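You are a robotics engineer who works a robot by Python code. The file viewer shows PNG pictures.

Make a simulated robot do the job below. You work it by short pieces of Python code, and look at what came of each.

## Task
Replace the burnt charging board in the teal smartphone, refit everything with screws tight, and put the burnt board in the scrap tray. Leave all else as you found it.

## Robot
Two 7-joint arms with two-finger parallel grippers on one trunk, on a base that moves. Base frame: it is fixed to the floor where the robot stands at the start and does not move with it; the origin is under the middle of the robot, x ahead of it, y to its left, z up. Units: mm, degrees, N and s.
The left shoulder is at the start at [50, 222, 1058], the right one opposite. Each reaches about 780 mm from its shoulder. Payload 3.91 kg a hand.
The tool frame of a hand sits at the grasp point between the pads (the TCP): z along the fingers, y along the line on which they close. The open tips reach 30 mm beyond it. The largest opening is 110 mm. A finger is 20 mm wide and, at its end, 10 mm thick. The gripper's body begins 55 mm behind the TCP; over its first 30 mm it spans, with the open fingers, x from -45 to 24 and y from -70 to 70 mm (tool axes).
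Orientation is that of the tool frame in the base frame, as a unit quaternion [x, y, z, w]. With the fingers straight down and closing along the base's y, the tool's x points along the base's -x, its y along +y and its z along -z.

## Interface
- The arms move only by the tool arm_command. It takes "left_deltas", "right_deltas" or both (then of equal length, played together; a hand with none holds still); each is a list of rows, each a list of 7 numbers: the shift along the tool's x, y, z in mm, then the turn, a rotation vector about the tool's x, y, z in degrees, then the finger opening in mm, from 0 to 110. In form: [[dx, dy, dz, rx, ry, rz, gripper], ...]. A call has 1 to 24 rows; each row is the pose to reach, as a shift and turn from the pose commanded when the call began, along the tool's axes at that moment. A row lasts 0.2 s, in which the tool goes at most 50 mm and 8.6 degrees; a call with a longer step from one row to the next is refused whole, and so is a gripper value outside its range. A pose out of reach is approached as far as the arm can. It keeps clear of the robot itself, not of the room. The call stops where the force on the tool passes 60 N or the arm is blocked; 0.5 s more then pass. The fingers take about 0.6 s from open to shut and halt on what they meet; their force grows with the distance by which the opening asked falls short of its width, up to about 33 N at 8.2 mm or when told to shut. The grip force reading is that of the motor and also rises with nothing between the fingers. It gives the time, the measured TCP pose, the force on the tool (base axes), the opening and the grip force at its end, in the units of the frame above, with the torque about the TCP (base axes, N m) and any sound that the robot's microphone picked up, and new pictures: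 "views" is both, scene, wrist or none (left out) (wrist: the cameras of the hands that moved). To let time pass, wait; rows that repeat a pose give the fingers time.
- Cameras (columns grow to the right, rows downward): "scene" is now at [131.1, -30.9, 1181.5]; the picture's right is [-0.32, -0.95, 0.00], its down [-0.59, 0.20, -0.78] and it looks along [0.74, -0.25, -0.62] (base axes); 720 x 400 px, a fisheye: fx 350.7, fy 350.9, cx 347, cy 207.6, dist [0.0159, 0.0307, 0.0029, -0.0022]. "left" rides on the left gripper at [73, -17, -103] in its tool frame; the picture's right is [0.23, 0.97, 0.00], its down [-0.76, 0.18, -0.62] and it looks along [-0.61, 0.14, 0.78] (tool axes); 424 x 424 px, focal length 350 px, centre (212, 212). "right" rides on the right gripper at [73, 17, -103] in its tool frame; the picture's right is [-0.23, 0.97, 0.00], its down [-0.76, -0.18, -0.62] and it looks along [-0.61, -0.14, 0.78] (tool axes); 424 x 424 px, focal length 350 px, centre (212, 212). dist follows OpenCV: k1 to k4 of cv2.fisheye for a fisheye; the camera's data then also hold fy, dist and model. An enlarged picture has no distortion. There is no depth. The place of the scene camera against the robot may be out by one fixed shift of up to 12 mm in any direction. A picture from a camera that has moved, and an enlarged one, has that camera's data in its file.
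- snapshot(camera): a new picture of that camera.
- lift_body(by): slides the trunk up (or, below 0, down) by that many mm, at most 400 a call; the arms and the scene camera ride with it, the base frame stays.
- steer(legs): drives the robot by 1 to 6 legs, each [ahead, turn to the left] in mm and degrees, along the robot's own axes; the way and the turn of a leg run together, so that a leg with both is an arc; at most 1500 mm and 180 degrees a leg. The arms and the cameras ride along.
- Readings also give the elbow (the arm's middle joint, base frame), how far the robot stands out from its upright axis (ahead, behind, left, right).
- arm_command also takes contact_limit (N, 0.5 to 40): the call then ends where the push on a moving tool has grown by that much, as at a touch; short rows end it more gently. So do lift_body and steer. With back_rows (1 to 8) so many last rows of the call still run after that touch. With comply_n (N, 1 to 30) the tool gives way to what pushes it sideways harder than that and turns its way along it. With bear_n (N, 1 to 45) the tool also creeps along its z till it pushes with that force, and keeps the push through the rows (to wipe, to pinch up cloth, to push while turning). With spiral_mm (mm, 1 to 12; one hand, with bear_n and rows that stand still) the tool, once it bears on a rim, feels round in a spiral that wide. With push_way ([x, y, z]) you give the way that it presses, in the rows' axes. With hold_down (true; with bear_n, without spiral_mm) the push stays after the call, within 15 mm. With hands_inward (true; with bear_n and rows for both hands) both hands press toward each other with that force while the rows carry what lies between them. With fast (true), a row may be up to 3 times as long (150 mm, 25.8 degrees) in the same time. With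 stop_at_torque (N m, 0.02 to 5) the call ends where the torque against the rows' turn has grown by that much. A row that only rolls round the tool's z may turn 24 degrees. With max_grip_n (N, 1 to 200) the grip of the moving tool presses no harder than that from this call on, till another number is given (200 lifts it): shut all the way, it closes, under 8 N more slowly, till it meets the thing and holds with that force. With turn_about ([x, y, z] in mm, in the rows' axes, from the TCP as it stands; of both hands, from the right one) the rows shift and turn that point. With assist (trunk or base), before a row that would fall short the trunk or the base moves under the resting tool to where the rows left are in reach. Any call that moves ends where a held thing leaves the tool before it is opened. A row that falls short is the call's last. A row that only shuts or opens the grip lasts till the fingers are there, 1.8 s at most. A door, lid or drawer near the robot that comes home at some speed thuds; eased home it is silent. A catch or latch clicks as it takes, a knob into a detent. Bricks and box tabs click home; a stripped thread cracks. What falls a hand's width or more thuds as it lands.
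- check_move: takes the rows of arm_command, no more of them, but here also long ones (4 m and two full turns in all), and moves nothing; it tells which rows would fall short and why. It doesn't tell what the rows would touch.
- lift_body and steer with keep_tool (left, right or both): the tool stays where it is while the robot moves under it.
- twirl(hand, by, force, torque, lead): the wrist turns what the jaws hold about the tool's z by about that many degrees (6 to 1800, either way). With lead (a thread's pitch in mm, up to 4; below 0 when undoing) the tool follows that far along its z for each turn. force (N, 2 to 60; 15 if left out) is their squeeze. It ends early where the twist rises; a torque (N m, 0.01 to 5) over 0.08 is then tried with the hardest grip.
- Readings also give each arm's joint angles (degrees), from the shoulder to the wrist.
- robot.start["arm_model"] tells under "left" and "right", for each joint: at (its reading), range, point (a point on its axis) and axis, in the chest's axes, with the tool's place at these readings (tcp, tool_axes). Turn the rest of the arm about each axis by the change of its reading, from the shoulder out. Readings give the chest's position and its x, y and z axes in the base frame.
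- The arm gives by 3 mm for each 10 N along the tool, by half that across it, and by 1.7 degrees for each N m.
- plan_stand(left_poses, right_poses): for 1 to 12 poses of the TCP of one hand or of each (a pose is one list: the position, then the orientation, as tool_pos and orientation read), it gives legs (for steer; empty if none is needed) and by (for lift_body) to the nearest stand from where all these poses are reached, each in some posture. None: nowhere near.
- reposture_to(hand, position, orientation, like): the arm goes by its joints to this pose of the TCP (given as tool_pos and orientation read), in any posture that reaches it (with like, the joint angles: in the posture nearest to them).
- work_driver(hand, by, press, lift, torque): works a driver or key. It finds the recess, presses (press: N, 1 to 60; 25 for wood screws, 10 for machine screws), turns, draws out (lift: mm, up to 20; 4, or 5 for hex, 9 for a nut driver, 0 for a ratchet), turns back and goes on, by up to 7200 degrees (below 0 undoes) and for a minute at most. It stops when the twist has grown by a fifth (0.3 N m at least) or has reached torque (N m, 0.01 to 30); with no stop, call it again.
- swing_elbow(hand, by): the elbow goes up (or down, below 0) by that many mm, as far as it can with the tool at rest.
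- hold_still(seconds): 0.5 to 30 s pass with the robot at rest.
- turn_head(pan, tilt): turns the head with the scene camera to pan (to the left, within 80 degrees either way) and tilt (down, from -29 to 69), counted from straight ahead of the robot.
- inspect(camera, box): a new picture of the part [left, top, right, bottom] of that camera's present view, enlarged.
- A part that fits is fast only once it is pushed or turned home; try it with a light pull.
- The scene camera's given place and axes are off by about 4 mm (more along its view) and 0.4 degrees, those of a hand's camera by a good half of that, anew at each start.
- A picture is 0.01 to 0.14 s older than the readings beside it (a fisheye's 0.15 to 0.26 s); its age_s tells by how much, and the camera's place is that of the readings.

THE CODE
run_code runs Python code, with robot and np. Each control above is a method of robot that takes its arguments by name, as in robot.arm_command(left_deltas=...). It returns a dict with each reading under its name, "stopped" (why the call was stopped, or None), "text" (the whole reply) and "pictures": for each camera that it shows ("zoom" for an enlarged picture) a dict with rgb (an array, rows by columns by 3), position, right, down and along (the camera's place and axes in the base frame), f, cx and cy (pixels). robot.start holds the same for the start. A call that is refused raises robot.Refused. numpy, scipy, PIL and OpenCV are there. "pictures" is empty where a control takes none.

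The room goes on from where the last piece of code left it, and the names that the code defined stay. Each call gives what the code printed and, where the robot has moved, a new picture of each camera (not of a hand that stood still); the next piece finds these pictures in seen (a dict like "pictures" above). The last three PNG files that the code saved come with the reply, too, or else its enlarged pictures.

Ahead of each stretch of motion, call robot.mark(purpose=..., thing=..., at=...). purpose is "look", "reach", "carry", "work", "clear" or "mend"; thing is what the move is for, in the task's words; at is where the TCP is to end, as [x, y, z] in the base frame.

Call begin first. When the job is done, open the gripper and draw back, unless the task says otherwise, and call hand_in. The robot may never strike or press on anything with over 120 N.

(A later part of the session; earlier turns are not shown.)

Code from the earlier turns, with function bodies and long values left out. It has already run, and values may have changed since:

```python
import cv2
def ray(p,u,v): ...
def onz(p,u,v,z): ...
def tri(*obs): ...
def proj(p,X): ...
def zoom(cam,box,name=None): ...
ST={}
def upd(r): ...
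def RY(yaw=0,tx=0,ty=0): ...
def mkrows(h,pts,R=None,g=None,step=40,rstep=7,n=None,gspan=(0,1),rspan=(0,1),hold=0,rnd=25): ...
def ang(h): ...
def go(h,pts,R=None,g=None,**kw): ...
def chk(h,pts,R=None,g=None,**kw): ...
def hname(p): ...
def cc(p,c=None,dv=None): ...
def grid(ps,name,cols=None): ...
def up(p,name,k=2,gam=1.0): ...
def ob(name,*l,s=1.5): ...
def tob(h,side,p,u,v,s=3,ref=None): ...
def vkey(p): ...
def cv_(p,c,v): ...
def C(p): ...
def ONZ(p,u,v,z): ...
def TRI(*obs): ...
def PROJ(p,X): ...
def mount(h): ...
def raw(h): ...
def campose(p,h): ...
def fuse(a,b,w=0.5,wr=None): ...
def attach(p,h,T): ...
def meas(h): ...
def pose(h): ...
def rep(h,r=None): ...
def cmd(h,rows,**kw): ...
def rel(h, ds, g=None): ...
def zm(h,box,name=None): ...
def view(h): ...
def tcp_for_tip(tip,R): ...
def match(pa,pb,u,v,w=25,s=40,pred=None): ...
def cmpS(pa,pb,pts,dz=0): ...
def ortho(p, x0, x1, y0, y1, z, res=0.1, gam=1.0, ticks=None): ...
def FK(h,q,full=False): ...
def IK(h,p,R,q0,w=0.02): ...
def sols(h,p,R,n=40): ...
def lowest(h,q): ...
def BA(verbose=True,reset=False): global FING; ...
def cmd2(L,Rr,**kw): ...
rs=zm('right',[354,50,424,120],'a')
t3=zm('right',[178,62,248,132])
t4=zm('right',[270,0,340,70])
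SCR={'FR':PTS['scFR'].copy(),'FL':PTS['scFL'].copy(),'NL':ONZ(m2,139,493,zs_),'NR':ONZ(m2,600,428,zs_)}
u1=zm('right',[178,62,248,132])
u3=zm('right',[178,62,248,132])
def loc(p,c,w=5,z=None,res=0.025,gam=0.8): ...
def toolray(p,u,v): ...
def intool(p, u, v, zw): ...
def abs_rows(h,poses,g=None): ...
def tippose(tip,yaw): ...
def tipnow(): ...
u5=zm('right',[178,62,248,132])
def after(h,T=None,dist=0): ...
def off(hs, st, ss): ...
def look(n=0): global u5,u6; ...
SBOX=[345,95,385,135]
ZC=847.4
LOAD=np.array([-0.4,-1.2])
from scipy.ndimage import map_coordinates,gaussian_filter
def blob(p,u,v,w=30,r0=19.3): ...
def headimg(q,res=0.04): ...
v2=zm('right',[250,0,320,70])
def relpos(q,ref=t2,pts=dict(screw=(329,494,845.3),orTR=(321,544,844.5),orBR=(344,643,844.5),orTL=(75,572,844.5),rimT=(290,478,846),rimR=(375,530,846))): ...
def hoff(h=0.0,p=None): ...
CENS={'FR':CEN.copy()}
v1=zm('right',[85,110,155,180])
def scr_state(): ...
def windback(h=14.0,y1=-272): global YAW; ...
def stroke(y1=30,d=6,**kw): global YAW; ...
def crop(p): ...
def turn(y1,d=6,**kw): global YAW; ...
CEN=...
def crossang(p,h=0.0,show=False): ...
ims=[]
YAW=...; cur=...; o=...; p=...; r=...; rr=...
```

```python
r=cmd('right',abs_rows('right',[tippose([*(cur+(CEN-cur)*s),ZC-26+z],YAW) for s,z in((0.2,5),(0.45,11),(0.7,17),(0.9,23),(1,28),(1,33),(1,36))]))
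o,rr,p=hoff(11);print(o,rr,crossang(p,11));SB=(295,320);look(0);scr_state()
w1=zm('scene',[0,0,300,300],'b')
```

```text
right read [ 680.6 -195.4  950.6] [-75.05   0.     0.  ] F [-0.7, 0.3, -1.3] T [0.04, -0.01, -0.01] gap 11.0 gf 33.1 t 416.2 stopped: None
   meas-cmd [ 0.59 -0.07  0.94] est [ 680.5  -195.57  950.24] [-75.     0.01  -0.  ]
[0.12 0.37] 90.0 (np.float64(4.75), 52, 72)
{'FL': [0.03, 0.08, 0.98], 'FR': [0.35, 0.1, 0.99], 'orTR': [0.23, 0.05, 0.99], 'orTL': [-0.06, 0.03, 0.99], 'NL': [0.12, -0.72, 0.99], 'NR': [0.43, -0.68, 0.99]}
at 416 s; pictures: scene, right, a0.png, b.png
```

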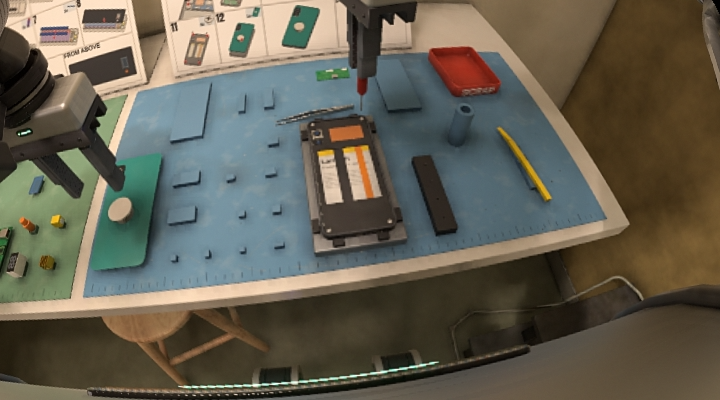

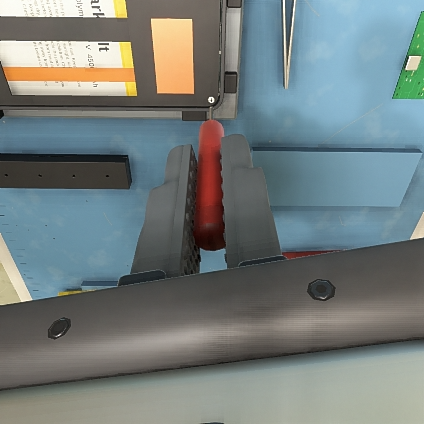

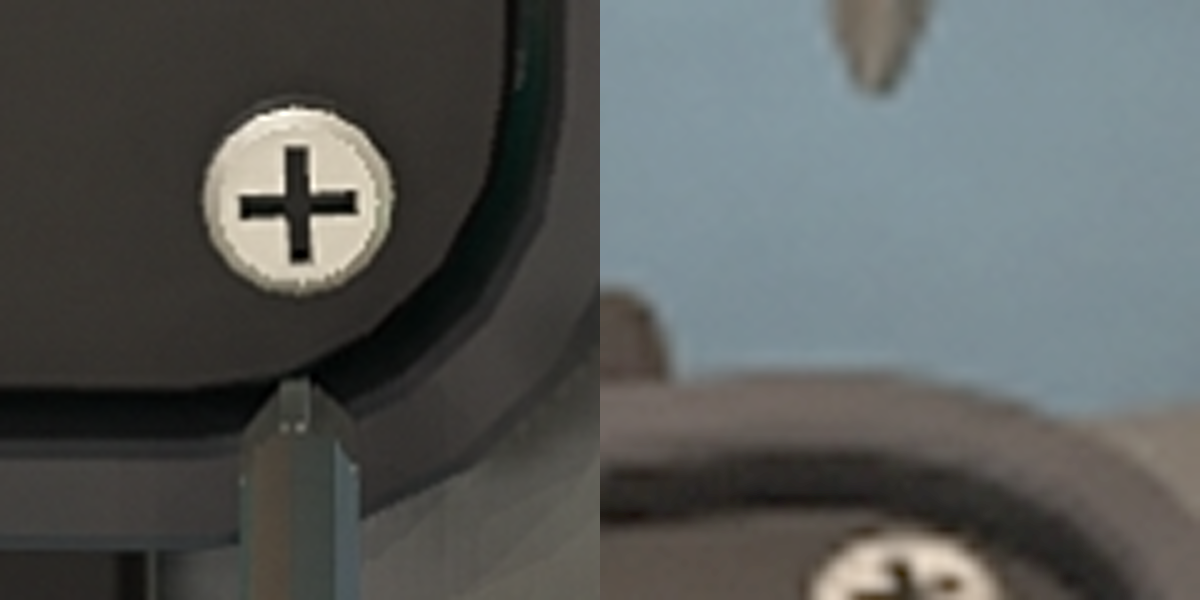

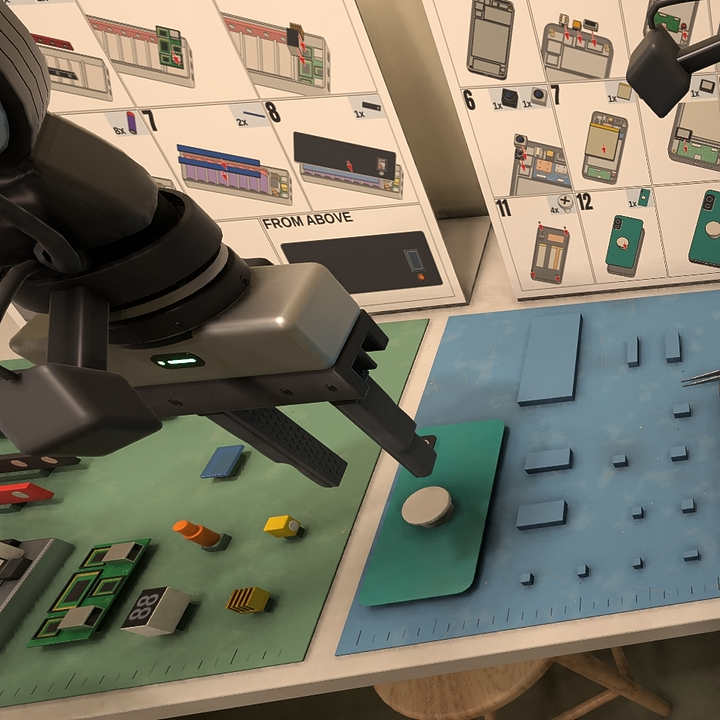

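```python
def crossat(p,X,z=846.0):
    q=cc(p);u,v=proj(q,X);g=cv2.cvtColor(p['rgb'],cv2.COLOR_RGB2GRAY).astype(float)
    # bright head centre
    w=45;s=g[max(0,int(v)-w):int(v)+w,max(0,int(u)-w):int(u)+w];m=(s>0.5*(np.percentile(s,97)+np.percentile(s,20))).astype(np.uint8);m=cv2.morphologyEx(m,cv2.MORPH_CLOSE,np.ones((7,7),np.uint8))
    c=max(cv2.findContours(m,cv2.RETR_EXTERNAL,cv2.CHAIN_APPROX_NONE)[0],key=cv2.contourArea);(x,y),_,_=cv2.fitEllipse(c)
    c=onz(q,x+max(0,int(u)-w),y+max(0,int(v)-w),z);best=[]
    for dx in np.arange(-.2,.21,.1):
      for dy in np.arange(-.2,.21,.1):
        for a_ in np.arange(-45,45,0.5):
            th=np.radians(a_+np.arange(4)*90)[:,None,None];rad=np.linspace(0.4,1.05,6)[None,:,None];lat=np.array([-.18,0,.18])[None,None,:]
            P=np.stack([c[0]+dx+rad*np.cos(th)-lat*np.sin(th),c[1]+dy+rad*np.sin(th)+lat*np.cos(th),np.full((4,6,3),z)],-1).reshape(-1,3)
            D=P-q['position'];w_=D@q['along'];best.append((map_coordinates(g,[q['cy']+q['f']*(D@q['down'])/w_,q['cx']+q['f']*(D@q['right'])/w_],order=1).mean(),a_))
    best.sort();return round(np.mean([b[1] for b in best[:4]]),1),c
print('FR start',crossat(t3,SCR['FR']),crossat(rs,SCR['FR']),'after call 1',crossat(u3,SCR['FR']),'after 37N',crossat(v1,SCR['FR']),'now',crossat(p,SCR['FR']))
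print('FL start',crossat(t4,SCR['FL']),'later',crossat(v2,SCR['FL']))
```

```text
FR start (np.float64(0.8), array([ 680.03, -196.97,  846.  ])) (np.float64(0.8), array([ 680.94, -196.9 ,  846.  ])) after call 1 (np.float64(1.2), array([ 680.43, -197.57,  846.  ])) after 37N (np.float64(3.2), array([ 680.16, -196.53,  846.  ])) now (np.float64(3.8), array([ 680.8 , -196.45,  846.  ]))
FL start (np.float64(0.8), array([ 678.99, -134.31,  846.  ])) later (np.float64(1.2), array([ 679.7 , -133.21,  846.  ]))
at 416 s; pictures: none, as the robot has not moved
```

```python
tn=tipnow();c0=tn[:2]-o;print(c0)
ZS=ZC-2.6   # tip down at the mid frame, the driver having slid in by about 1.3 mm
seq=[tippose([c0[0]-2,c0[1]+3,ZC+5],YAW+8),tippose([c0[0]-3.2,c0[1]+3.2,ZC+1],YAW+15),tippose([c0[0]-3.2,c0[1]+3.2,ZC-1.5],YAW+15),tippose([c0[0]-3.2,c0[1]+3.2,ZS],YAW+15)]
YAW+=15
for th,rad in((135,3),(135,1.2),(120,0.8),(105,0.8),(90,0.8),(75,0.8),(70,0.8),(70,0.8),(70,0.8)):
    seq.append(tippose([c0[0]+rad*np.cos(np.radians(th))+(1.6*np.cos(np.radians(th)) if th<135 else 0)*0.5,c0[1]+rad*np.sin(np.radians(th)),ZS],YAW))
r=cmd('right',abs_rows('right',seq));SB=(285,350);look(0)
print(crossat(u5,SCR['FR']))
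```

```text
[ 680.72 -197.18]
right read [ 679.6 -195.5  936.9] [-60.16   0.27   0.24] F [-3.2, 0.6, 0.5] T [0.08, 0.13, 0.0] gap 11.0 gf 32.6 t 418.8 stopped: None
   > left_mean force: [-0.39, 0.07, -0.32]
   > right_mean force: [-2.37, 0.77, -0.16]
   meas-cmd [-1.01 -0.38 -0.21] cmd [ 680.62 -195.3   937.4 ]
(np.float64(-38.2), array([ 681.82, -196.83,  846.  ]))
at 419 s; pictures: scene, right, a0.png
```

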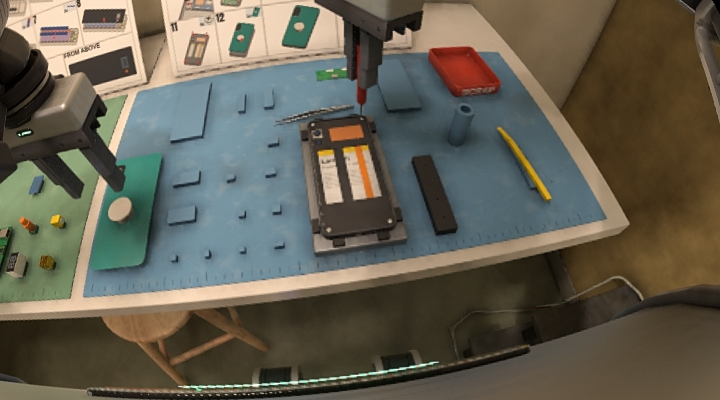

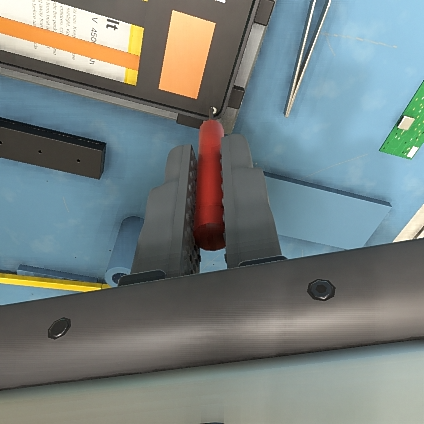

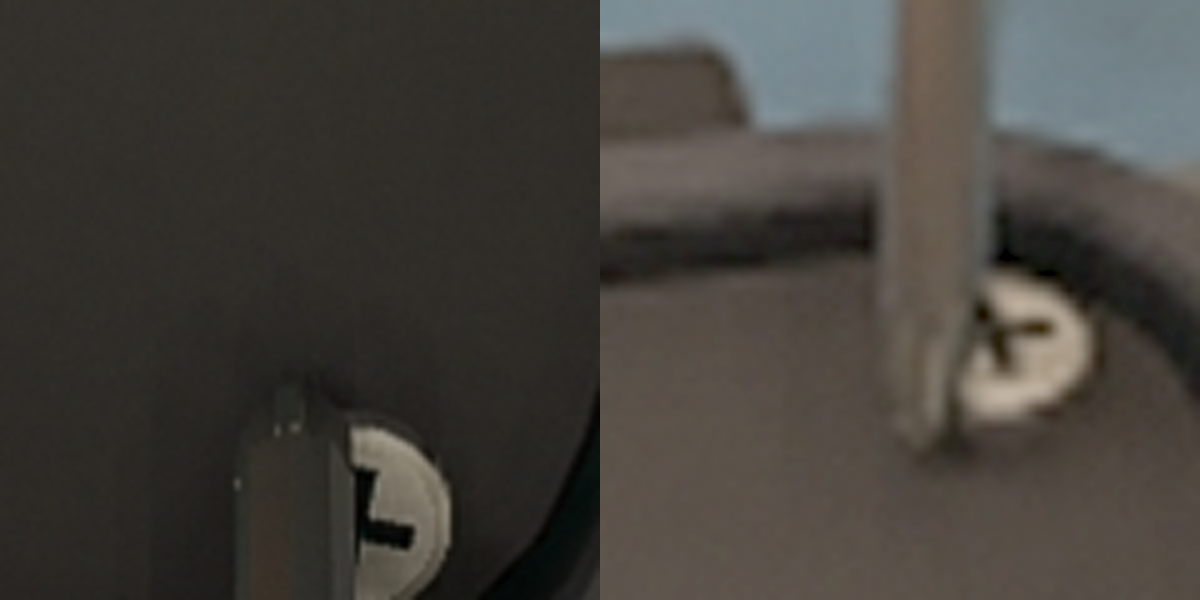

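```python
r=cmd('right',rel('right',[[0.5,-0.9,0],[0.9,-1.5,0],[0.9,-1.5,0.4],[0.9,-1.5,0.8],[0.9,-1.5,0.8],[0.9,-1.5,0.8]]));look(0)
```

```text
right read [ 682.2 -196.   938.6] [-60.26   0.4   -0.23] F [1.1, 2.6, -0.6] T [0.2, -0.09, 0.01] gap 11.0 gf 33.1 t 420.1 stopped: None
   > left_mean force: [-0.03, -0.42, 0.19]
   > right_mean force: [1.33, 2.11, 0.21]
   meas-cmd [ 0.76  0.71 -0.19] cmd [ 681.52 -196.8   938.2 ]
at 420 s; pictures: scene, a0.png
```

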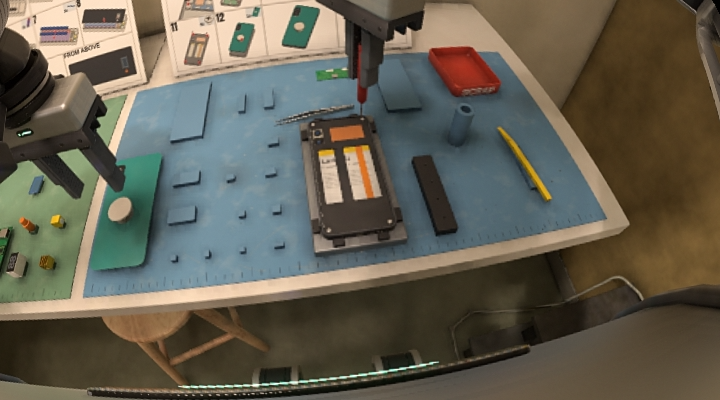

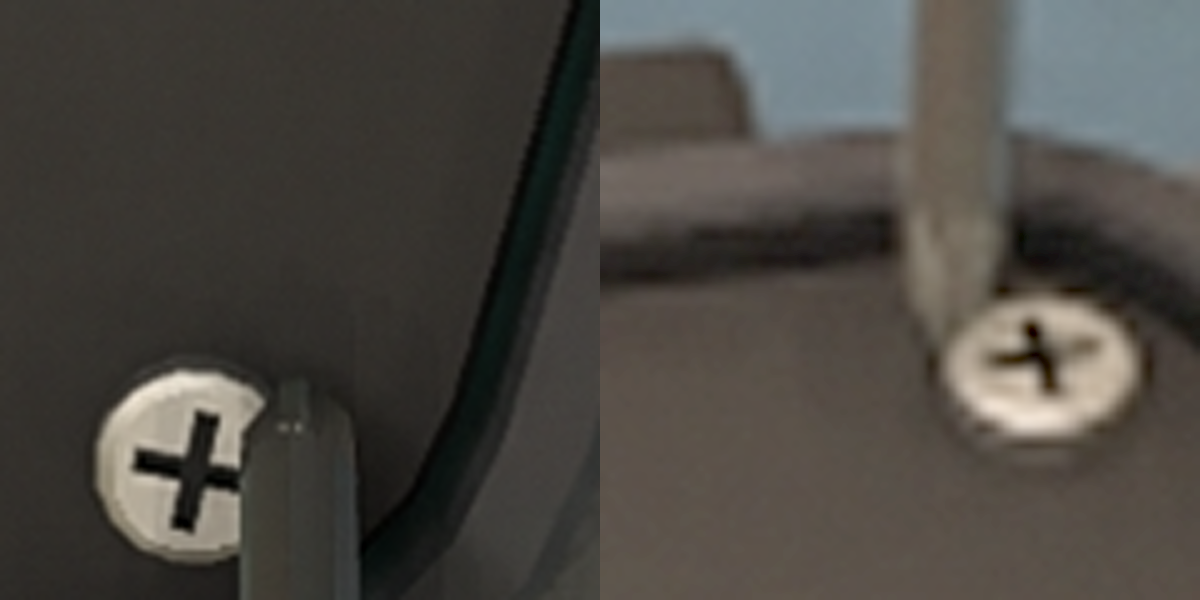

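```python
import inspect as _i
r=robot.snapshot(camera='scene'); p=r['pictures']['scene']
from PIL import Image
Image.fromarray(p['rgb']).resize((1440,800),Image.LANCZOS).save('a.png')
r=robot.snapshot(camera='right'); p=r['pictures']['right']
Image.fromarray(p['rgb']).resize((848,848),Image.LANCZOS).save('b.png')
print(r['text'])
```

```text
taken
at 420 s; pictures: a.png, b.png
```

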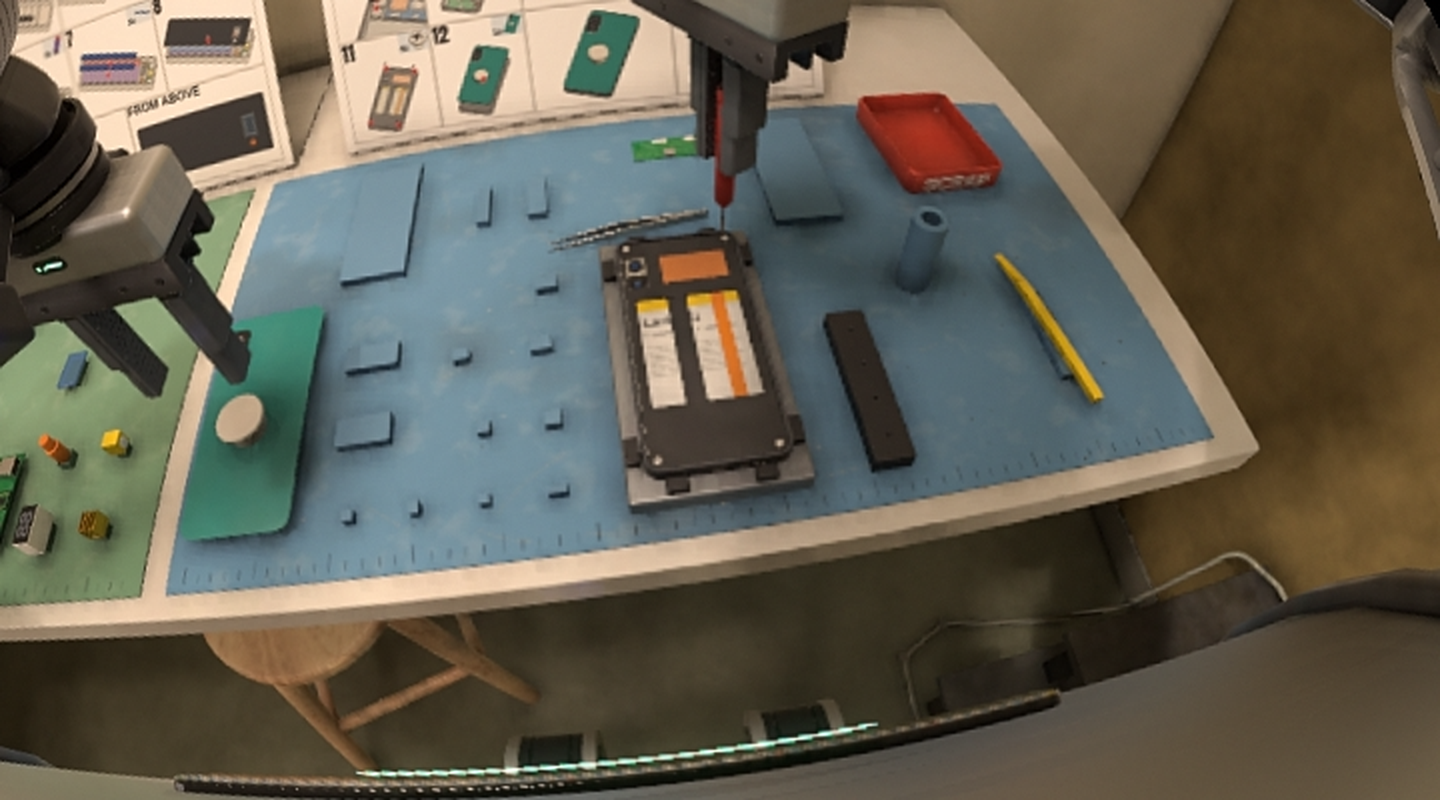

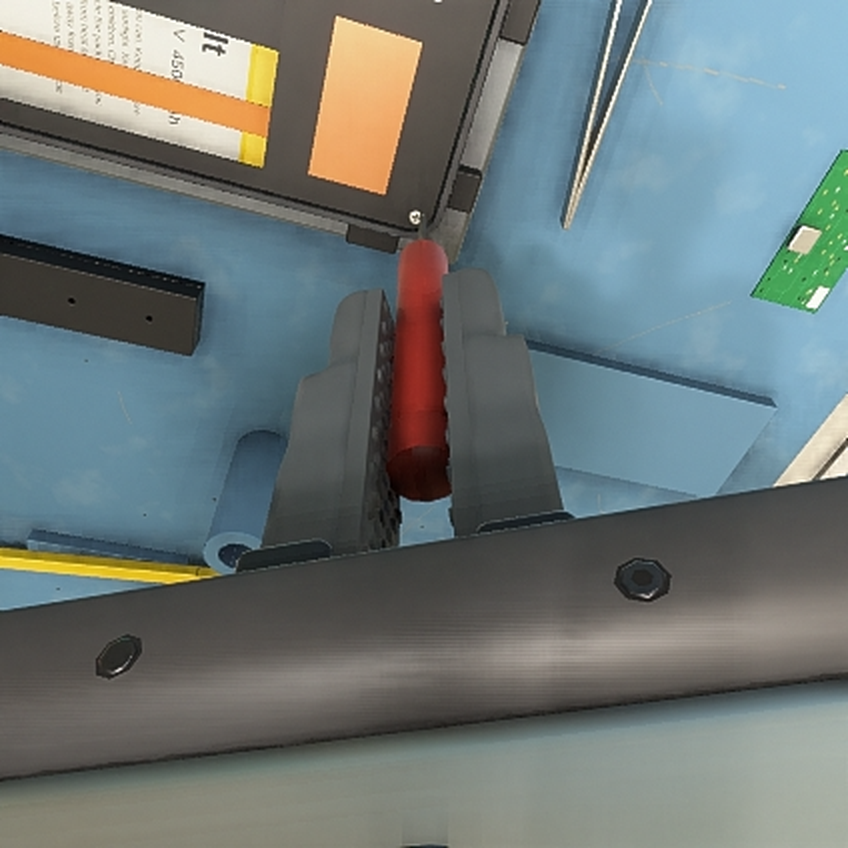

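```python
p1=zm('scene',[160,0,260,80],'a')
p2=zm('scene',[325,30,395,130],'b')
p3=zm('right',[170,90,250,260],'c')
```

```text
at 420 s; pictures: a.png, b.png, c.png
```

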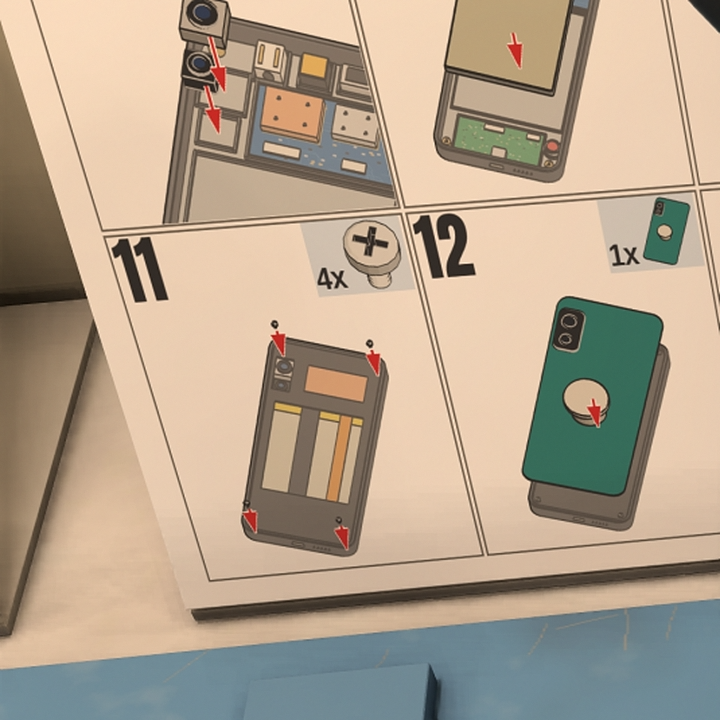

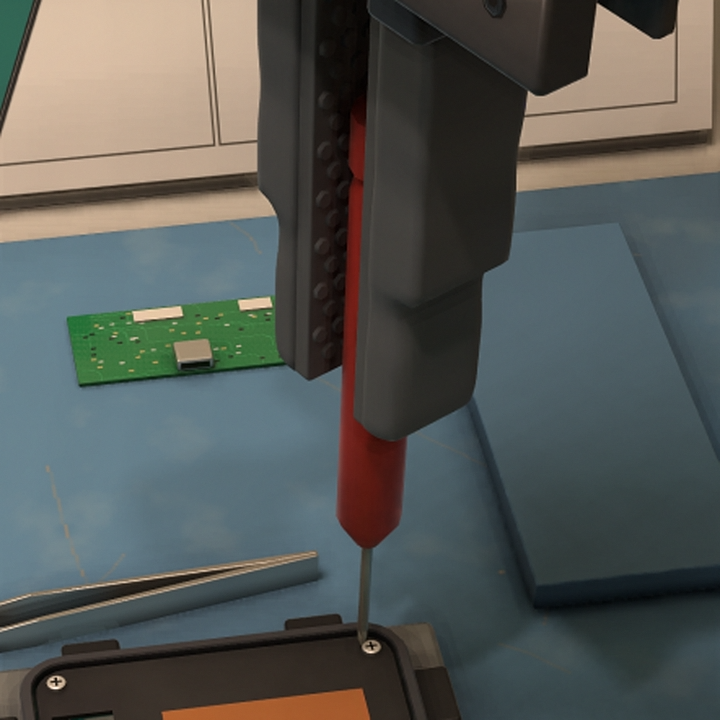

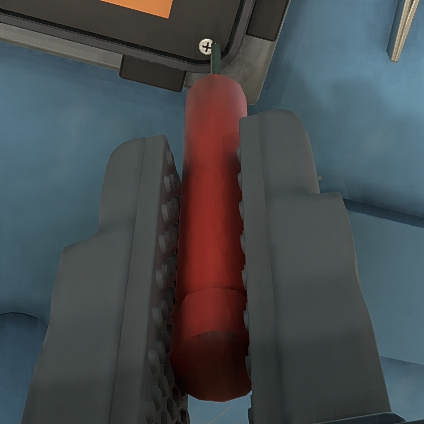

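```python
print(ST.keys()); print(tipnow(), YAW, CEN, CENS, ZC)
robot.mark(purpose='mend',thing='screwdriver',at=[681.5,-196.5,953])
t=tipnow()
r=cmd('right',abs_rows('right',[tippose(t+[0.6,1.0,0.6],YAW),tippose(t+[0.8,1.4,4],YAW),tippose(t+[0.8,1.4,12],YAW),tippose(t+[0.8,1.4,14],YAW)]))
print(r['text'])
p2=zm('scene',[337,85,385,133]); p3=zm('right',[178,62,248,132])
grid([cv2.resize(p2['rgb'],(848,848),interpolation=cv2.INTER_CUBIC),cv2.resize(p3['rgb'],(848,848),interpolation=cv2.INTER_CUBIC)],'a')
p4=zm('scene',[295,105,415,250],'b')
```

```text
dict_keys(['stopped', 'clock', 'left_tool_pos', 'left_orientation', 'left_ft_force', 'left_torque', 'left_finger_gap', 'left_gripper_force', 'left_joint angles', 'left_elbow', 'right_tool_pos', 'right_orientation', 'right_ft_force', 'right_torque', 'right_finger_gap', 'right_gripper_force', 'right_joint angles', 'right_elbow', 'trunk travel left (down, up)', 'robot x, y, heading', 'stands out', 'chest position', 'chest axes', 'head pan, tilt', 'arm_model', "left joints allow a turn about the tool's z of", 'stopped in row 13 (left hand)', 'left_mean force', 'right_mean force', 'stopped in row 6 (left hand)', 'stopped in row 5 (left hand)', 'stopped in row 10 (left hand)', "right joints allow a turn about the tool's z of", 'heard', 'stopped in row 7 (left hand)', 'turned'])
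[ 682.17 -197.92  845.6 ] -60 [ 680.69 -196.81] {'FR': array([ 680.95, -196.14]), 'FL': array([ 679.62, -133.66])} 847.4
right read [ 680.5 -196.   952.5] [-60.26   0.16   0.04] F [-0.1, 0.2, 0.0] T [0.0, -0.05, 0.02] gap 10.9 gf 32.7 t 421.4 stopped: None
   meas-cmd [-1.08 -0.47 -0.33] cmd [ 682.32 -195.4   952.2 ]
clock: 421.4
left_tool_pos: [587.5, 113.2, 918.1]
left_orientation: [0.0, 1.0, 0.0, 0.009]
left_ft_force: [-0.2, -0.1, -0.6]
left_torque: [0.02, -0.02, -0.03]
left_finger_gap: 48.4
left_gripper_force: 0.0
left_joint angles: [95.3, 66.0, -83.8, 129.7, -82.2, 96.7, -115.0]
left_elbow: [446.3, 364.5, 1071.1]
right_tool_pos: [680.5, -196.0, 952.5]
right_orientation: [0.502, 0.865, 0.001, -0.001]
right_ft_force: [-0.1, 0.2, 0.0]
right_torque: [0.0, -0.05, 0.02]
right_finger_gap: 10.9
right_gripper_force: 32.7
right_joint angles: [108.8, 25.7, -97.6, 96.4, -73.0, 88.9, -51.2]
right_elbow: [558.8, -457.3, 1139.5]
right joints allow a turn about the tool's z of: [250.0, -120.0]
trunk travel left (down, up): [-296.0, 186.0]
robot x, y, heading: [250.7, -122.7, -0.5]
stands out: [492.0, 293.0, 547.0, 394.0]
chest position: [251.6, -118.3, 1054.2]
chest axes: [[0.9999, -0.0134, 0.0], [0.0134, 0.9999, 0.0], [0.0, 0.0, 1.0]]
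head pan, tilt: [-8.0, 58.0]
at 421 s; pictures: scene, right, a.png, b.png
```

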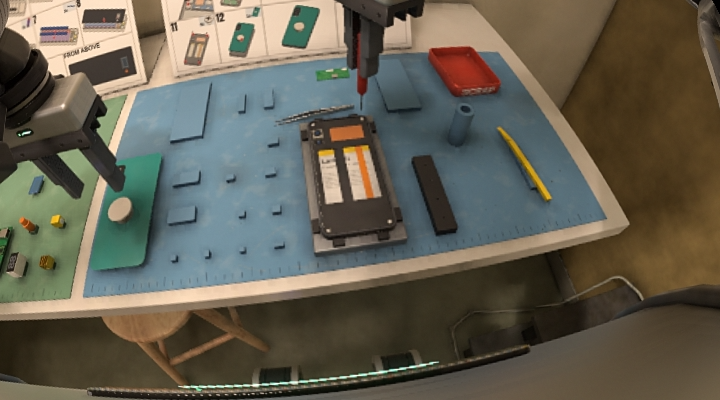

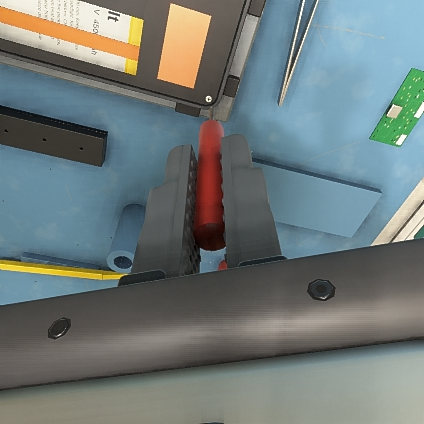

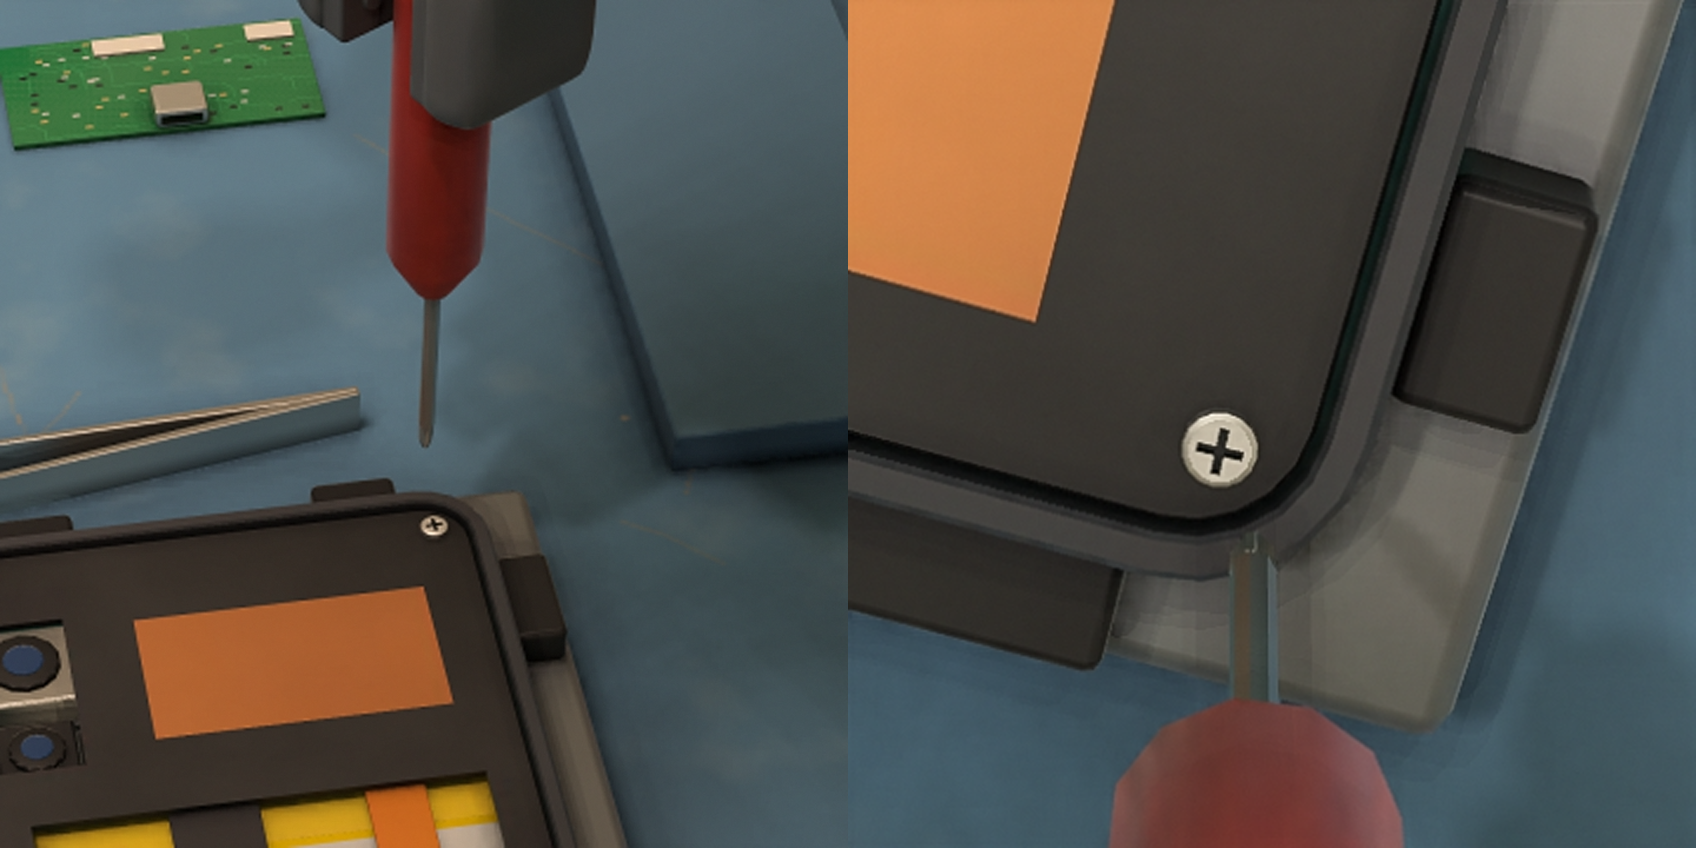

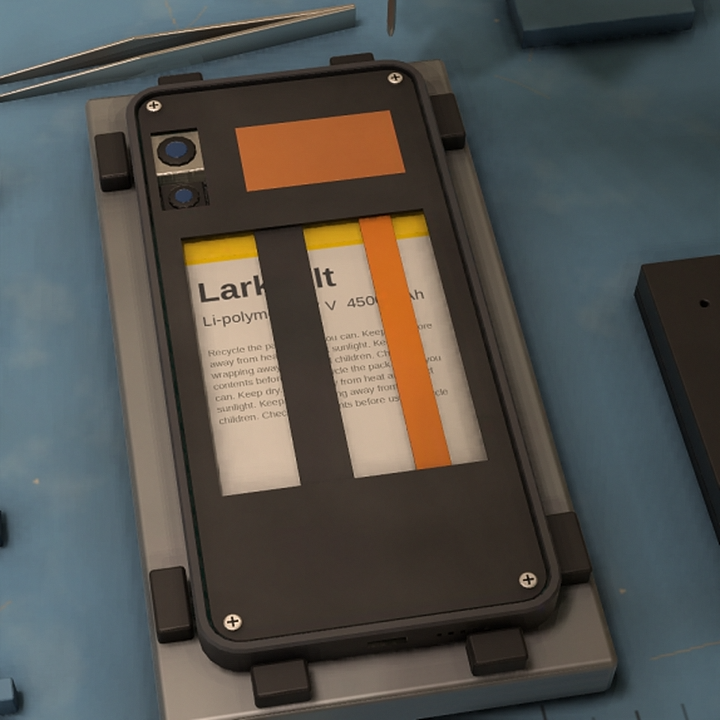

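```python
CEN=CENS['FR'].copy()
robot.mark(purpose='reach',thing='screw',at=[682,-196,939.5])
r=cmd('right',abs_rows('right',[tippose([*CEN,z],YAW) for z in (854,850,848,847.5)]))
o,rr,p=hoff(1.5);print(o,rr)
look(0)
```

```text
right read [ 680.  -195.4  939.9] [-60.26   0.16   0.04] F [0.6, -0.5, -1.1] T [0.02, -0.02, 0.02] gap 10.9 gf 32.9 t 422.4 stopped: None
   meas-cmd [-0.55 -0.17 -0.87] cmd [ 680.3  -195.01  940.1 ]
[-0.69  2.64] 64.9222406300301
at 422 s; pictures: scene, right, a0.png
```

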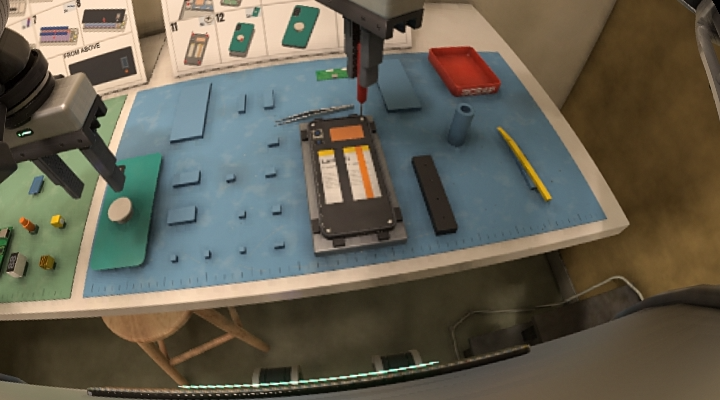

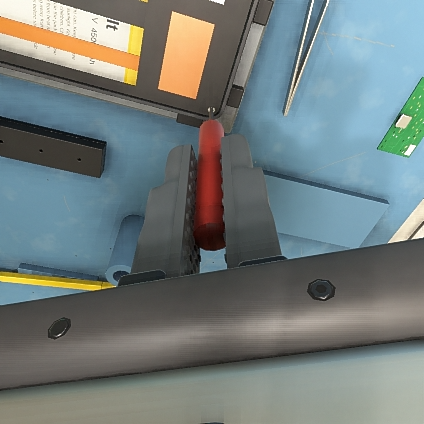

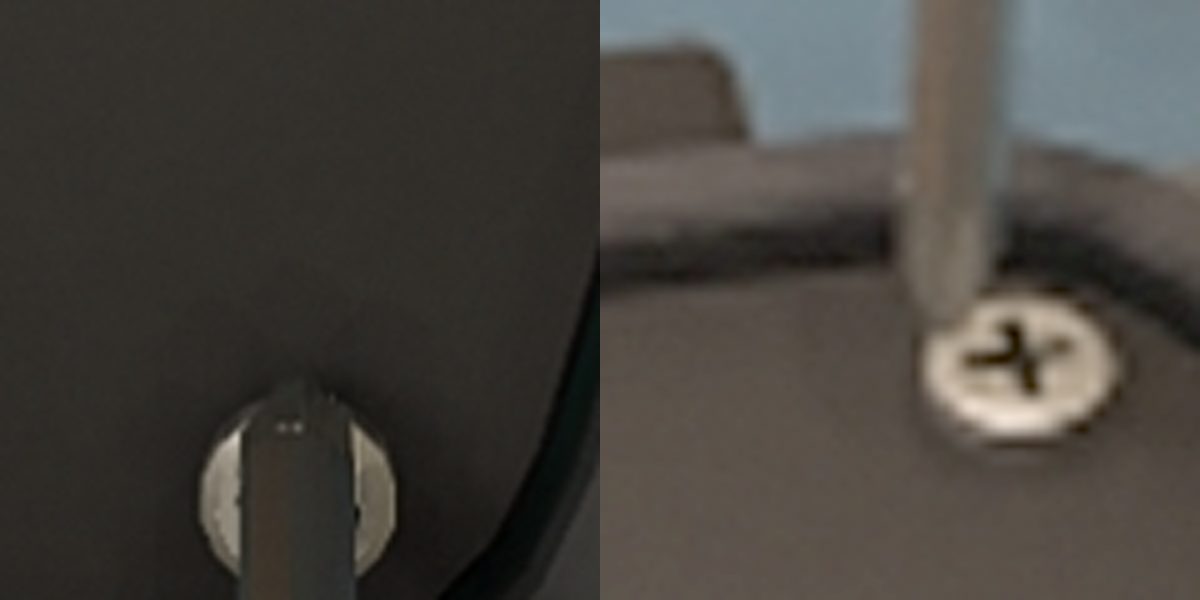

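```python
def mf(s=1.0,h='right'):
    r=upd(robot.hold_still(seconds=s));print('mean',r.get(h+'_mean force'),r[h+'_ft_force'],r[h+'_torque'],r[h+'_tool_pos'],r.get('heard'));return r
r=mf(1.0);print(r['text'])
CEN=CEN+[0.3,-1.9]
r=cmd('right',abs_rows('right',[tippose([*CEN,847.5],YAW)]*2))
print(hoff(1.0)[:2]);look(0)
```

```text
mean [-0.13, 0.04, 0.01] [0.4, -0.4, 0.7] [0.02, 0.02, -0.01] [680.1, -195.3, 940.1] None
clock: 423.4
left_tool_pos: [587.5, 113.2, 918.1]
left_orientation: [0.0, 1.0, 0.0, 0.009]
left_ft_force: [-0.3, 0.5, 0.7]
left_mean force: [0.2, 0.03, -0.07]
left_torque: [0.0, -0.02, -0.01]
left_finger_gap: 48.4
left_gripper_force: 0.1
left_joint angles: [95.3, 66.0, -83.8, 129.7, -82.2, 96.7, -115.0]
left_elbow: [446.3, 364.5, 1071.1]
right_tool_pos: [680.1, -195.3, 940.1]
right_orientation: [0.502, 0.865, 0.001, -0.001]
right_ft_force: [0.4, -0.4, 0.7]
right_mean force: [-0.13, 0.04, 0.01]
right_torque: [0.02, 0.02, -0.01]
right_finger_gap: 10.9
right_gripper_force: 33.3
right_joint angles: [107.7, 25.7, -98.2, 97.4, -74.2, 87.6, -50.4]
right_elbow: [562.2, -457.2, 1136.9]
trunk travel left (down, up): [-296.0, 186.0]
robot x, y, heading: [250.7, -122.7, -0.5]
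stands out: [490.0, 293.0, 547.0, 394.0]
chest position: [251.6, -118.3, 1054.2]
chest axes: [[0.9999, -0.0134, 0.0], [0.0134, 0.9999, 0.0], [0.0, 0.0, 1.0]]
head pan, tilt: [-8.0, 58.0]
right read [ 678.8 -196.9  940.4] [-60.26   0.16   0.04] F [-0.2, 0.2, 0.0] T [-0.01, 0.01, -0.01] gap 10.9 gf 32.8 t 423.9 stopped: None
   meas-cmd [-1.41 -0.07 -0.01] cmd [ 680.6  -196.91  940.1 ]
(array([-0.91,  0.54]), np.float64(88.82152642464524))
at 424 s; pictures: scene, a0.png
```

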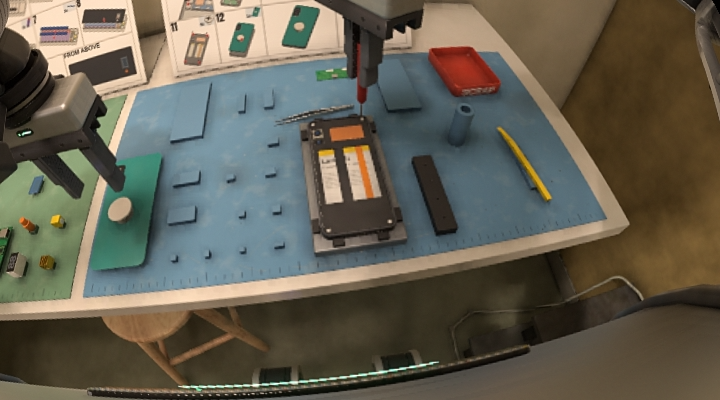

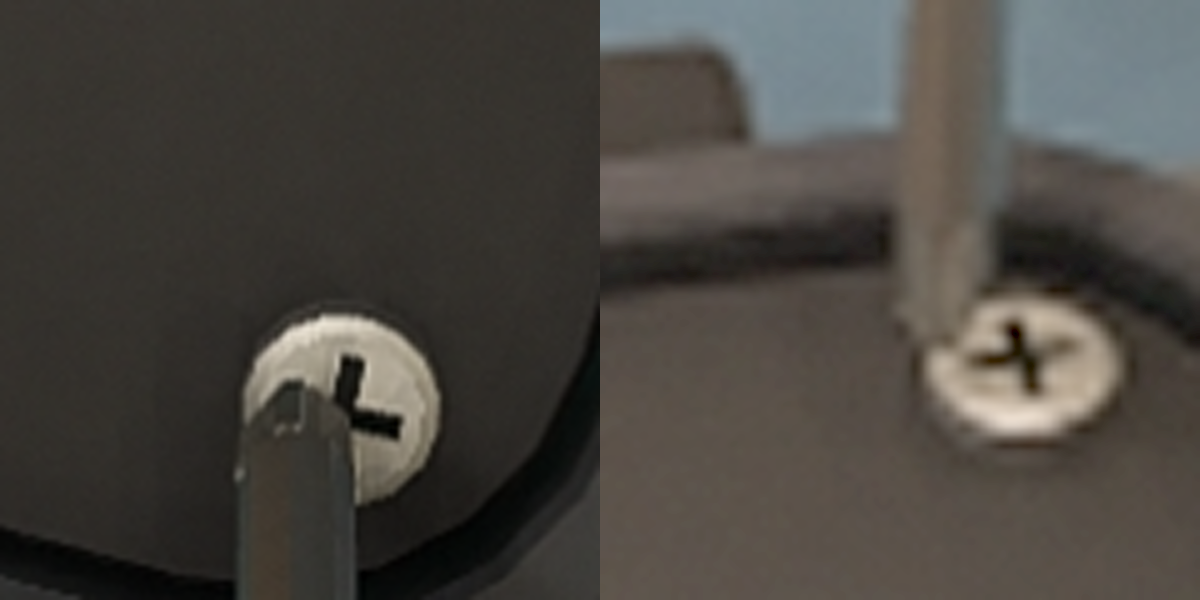

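```python
CEN=CEN+[1.2,-0.7]
r=cmd('right',abs_rows('right',[tippose([*CEN,847.0],YAW)]*4));print(r.get('right_mean force'))
print(hoff(0.6)[:2]);look(0)
```

```text
right read [ 681.7 -196.6  939.3] [-60.26   0.16   0.04] F [0.1, 0.2, 0.2] T [0.0, 0.01, 0.02] gap 10.9 gf 33.5 t 424.8 stopped: None
   > left_mean force: [-0.18, -0.1, -0.16]
   > right_mean force: [0.2, 0.13, -0.52]
   meas-cmd [-0.61  1.03 -0.69] cmd [ 681.8  -197.61  939.6 ]
[0.2, 0.13, -0.52]
(array([0.76, 0.13]), np.float64(90.0))
at 425 s; pictures: scene, a0.png
```

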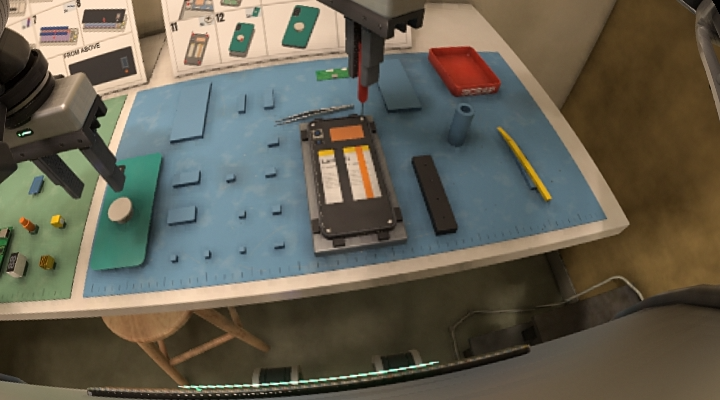

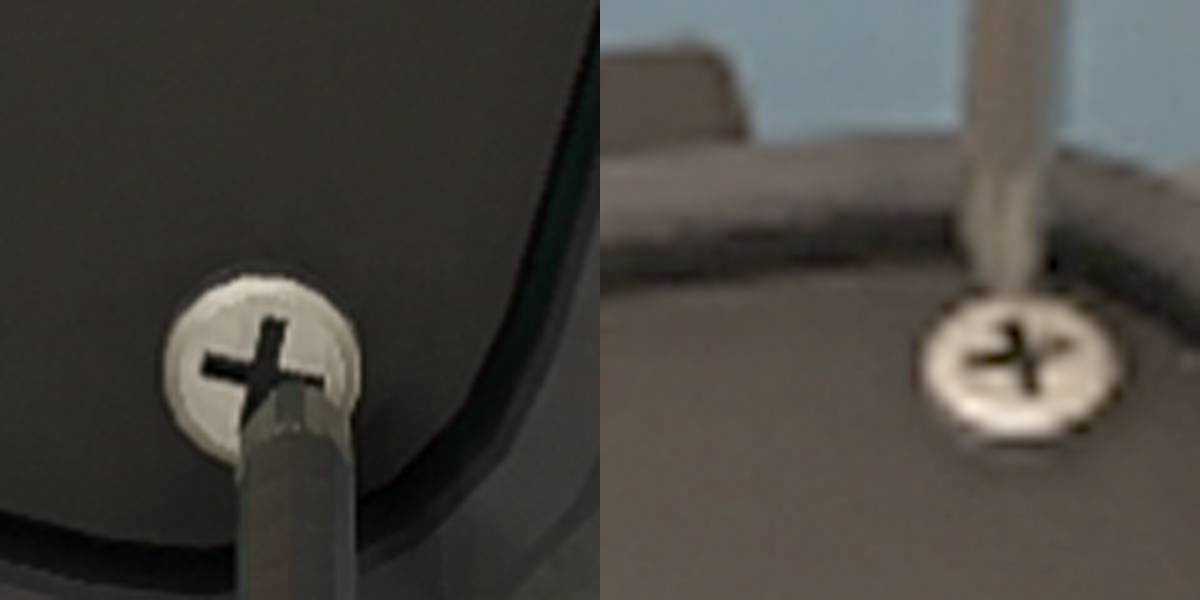

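```python
robot.mark(purpose='work',thing='screw',at=[682,-197,939])
CEN=CEN+[-0.6,0.0]
r=cmd('right',abs_rows('right',[tippose([*CEN,846.4],y) for y in [-60,*np.linspace(-60,-15,8)[1:],-15,-15,-15]]));YAW=-15
o,rr,p=hoff(0.4);print(o,rr,crossang(p,0.4));look(0)
```

```text
right read [ 681.5 -199.1  939.6] [-15.17   0.13   0.1 ] F [0.5, 0.9, 0.3] T [0.01, 0.02, 0.0] gap 10.9 gf 32.7 t 427.1 stopped: None
   > left_mean force: [0.28, -0.02, 0.41]
   > right_mean force: [-0.25, -0.23, -0.1]
   meas-cmd [ 1.26 -0.62 -0.23] cmd [ 680.6 -198.4  939. ]
[ 0.64 -0.98] 89.95876991802241 (np.float64(5.25), 37, 66)
at 427 s; pictures: scene, right, a0.png
```

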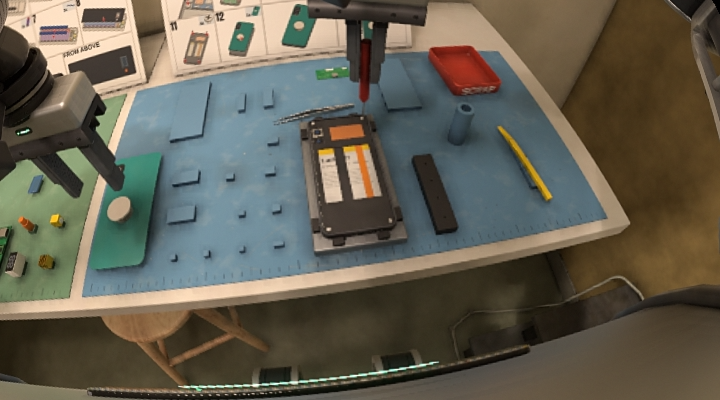

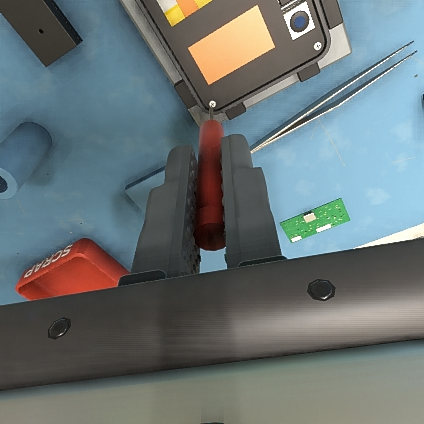

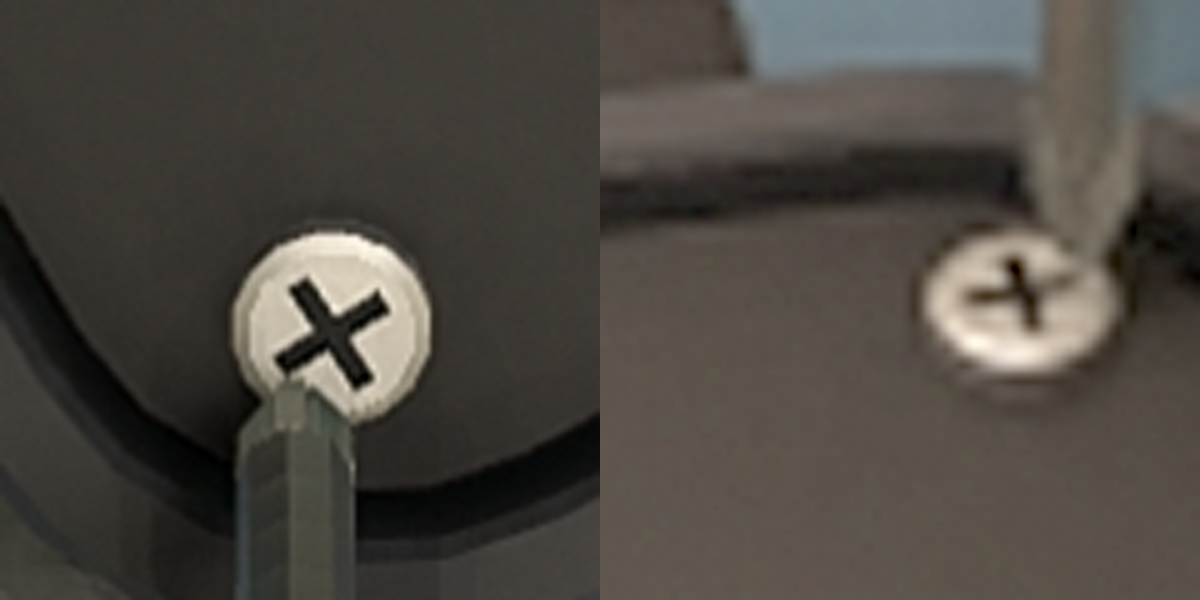

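```python
CEN_NR=np.array([528.4,-199.5])
seq=[tippose([*CEN,851],YAW),tippose([CEN[0]-3,CEN[1],858],YAW-5)]
for k in np.linspace(0,1,13)[1:]:
    s=k*k*(3-2*k)
    seq.append(tippose([*((CEN-[3,0])*(1-s)+CEN_NR*s),858+6*np.sin(np.pi*k)],YAW-5-k*(63)))
seq+=[tippose([*CEN_NR,852],-83),tippose([*CEN_NR,849],-83)]
rows=abs_rows('right',seq)
print(robot.check_move(right_deltas=rows)['text'])
```

```text
every row is in reach
at 427 s; pictures: scene
```

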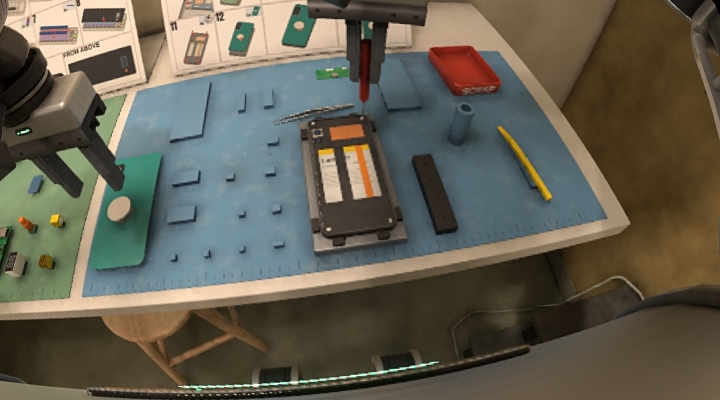

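```python
robot.mark(purpose='reach',thing='screw',at=[528.5,-199.5,941.5])
CENS['FR']=CEN.copy()
r=cmd('right',rows+[rows[-1]]);YAW=-83;CEN=CEN_NR.copy()
print(ST['right_joint angles'],ST["right joints allow a turn about the tool's z of"])
print(SB,SBOX)
o,rr,p=hoff(3);print(o,rr)
pz=zm('scene',[365,195,413,243])
grid([cv2.resize(p['rgb'],(720,720),interpolation=cv2.INTER_CUBIC),pz['rgb']],'a')
```

```text
right read [ 527.2 -198.1  941.9] [-83.03   0.16   0.01] F [-0.5, 0.3, -0.6] T [0.02, 0.0, 0.01] gap 10.9 gf 32.8 t 430.7 stopped: None
   meas-cmd [-0.89  0.39  0.62] est [ 527.99 -198.1   941.77] [-83.     0.06   0.02]
[117.1, 31.6, -98.1, 130.5, -68.1, 80.2, -2.4] [230.0, -170.0]
(285, 350) [345, 95, 385, 135]
[-0.22  1.33] 90.0
at 431 s; pictures: scene, right, a.png
```

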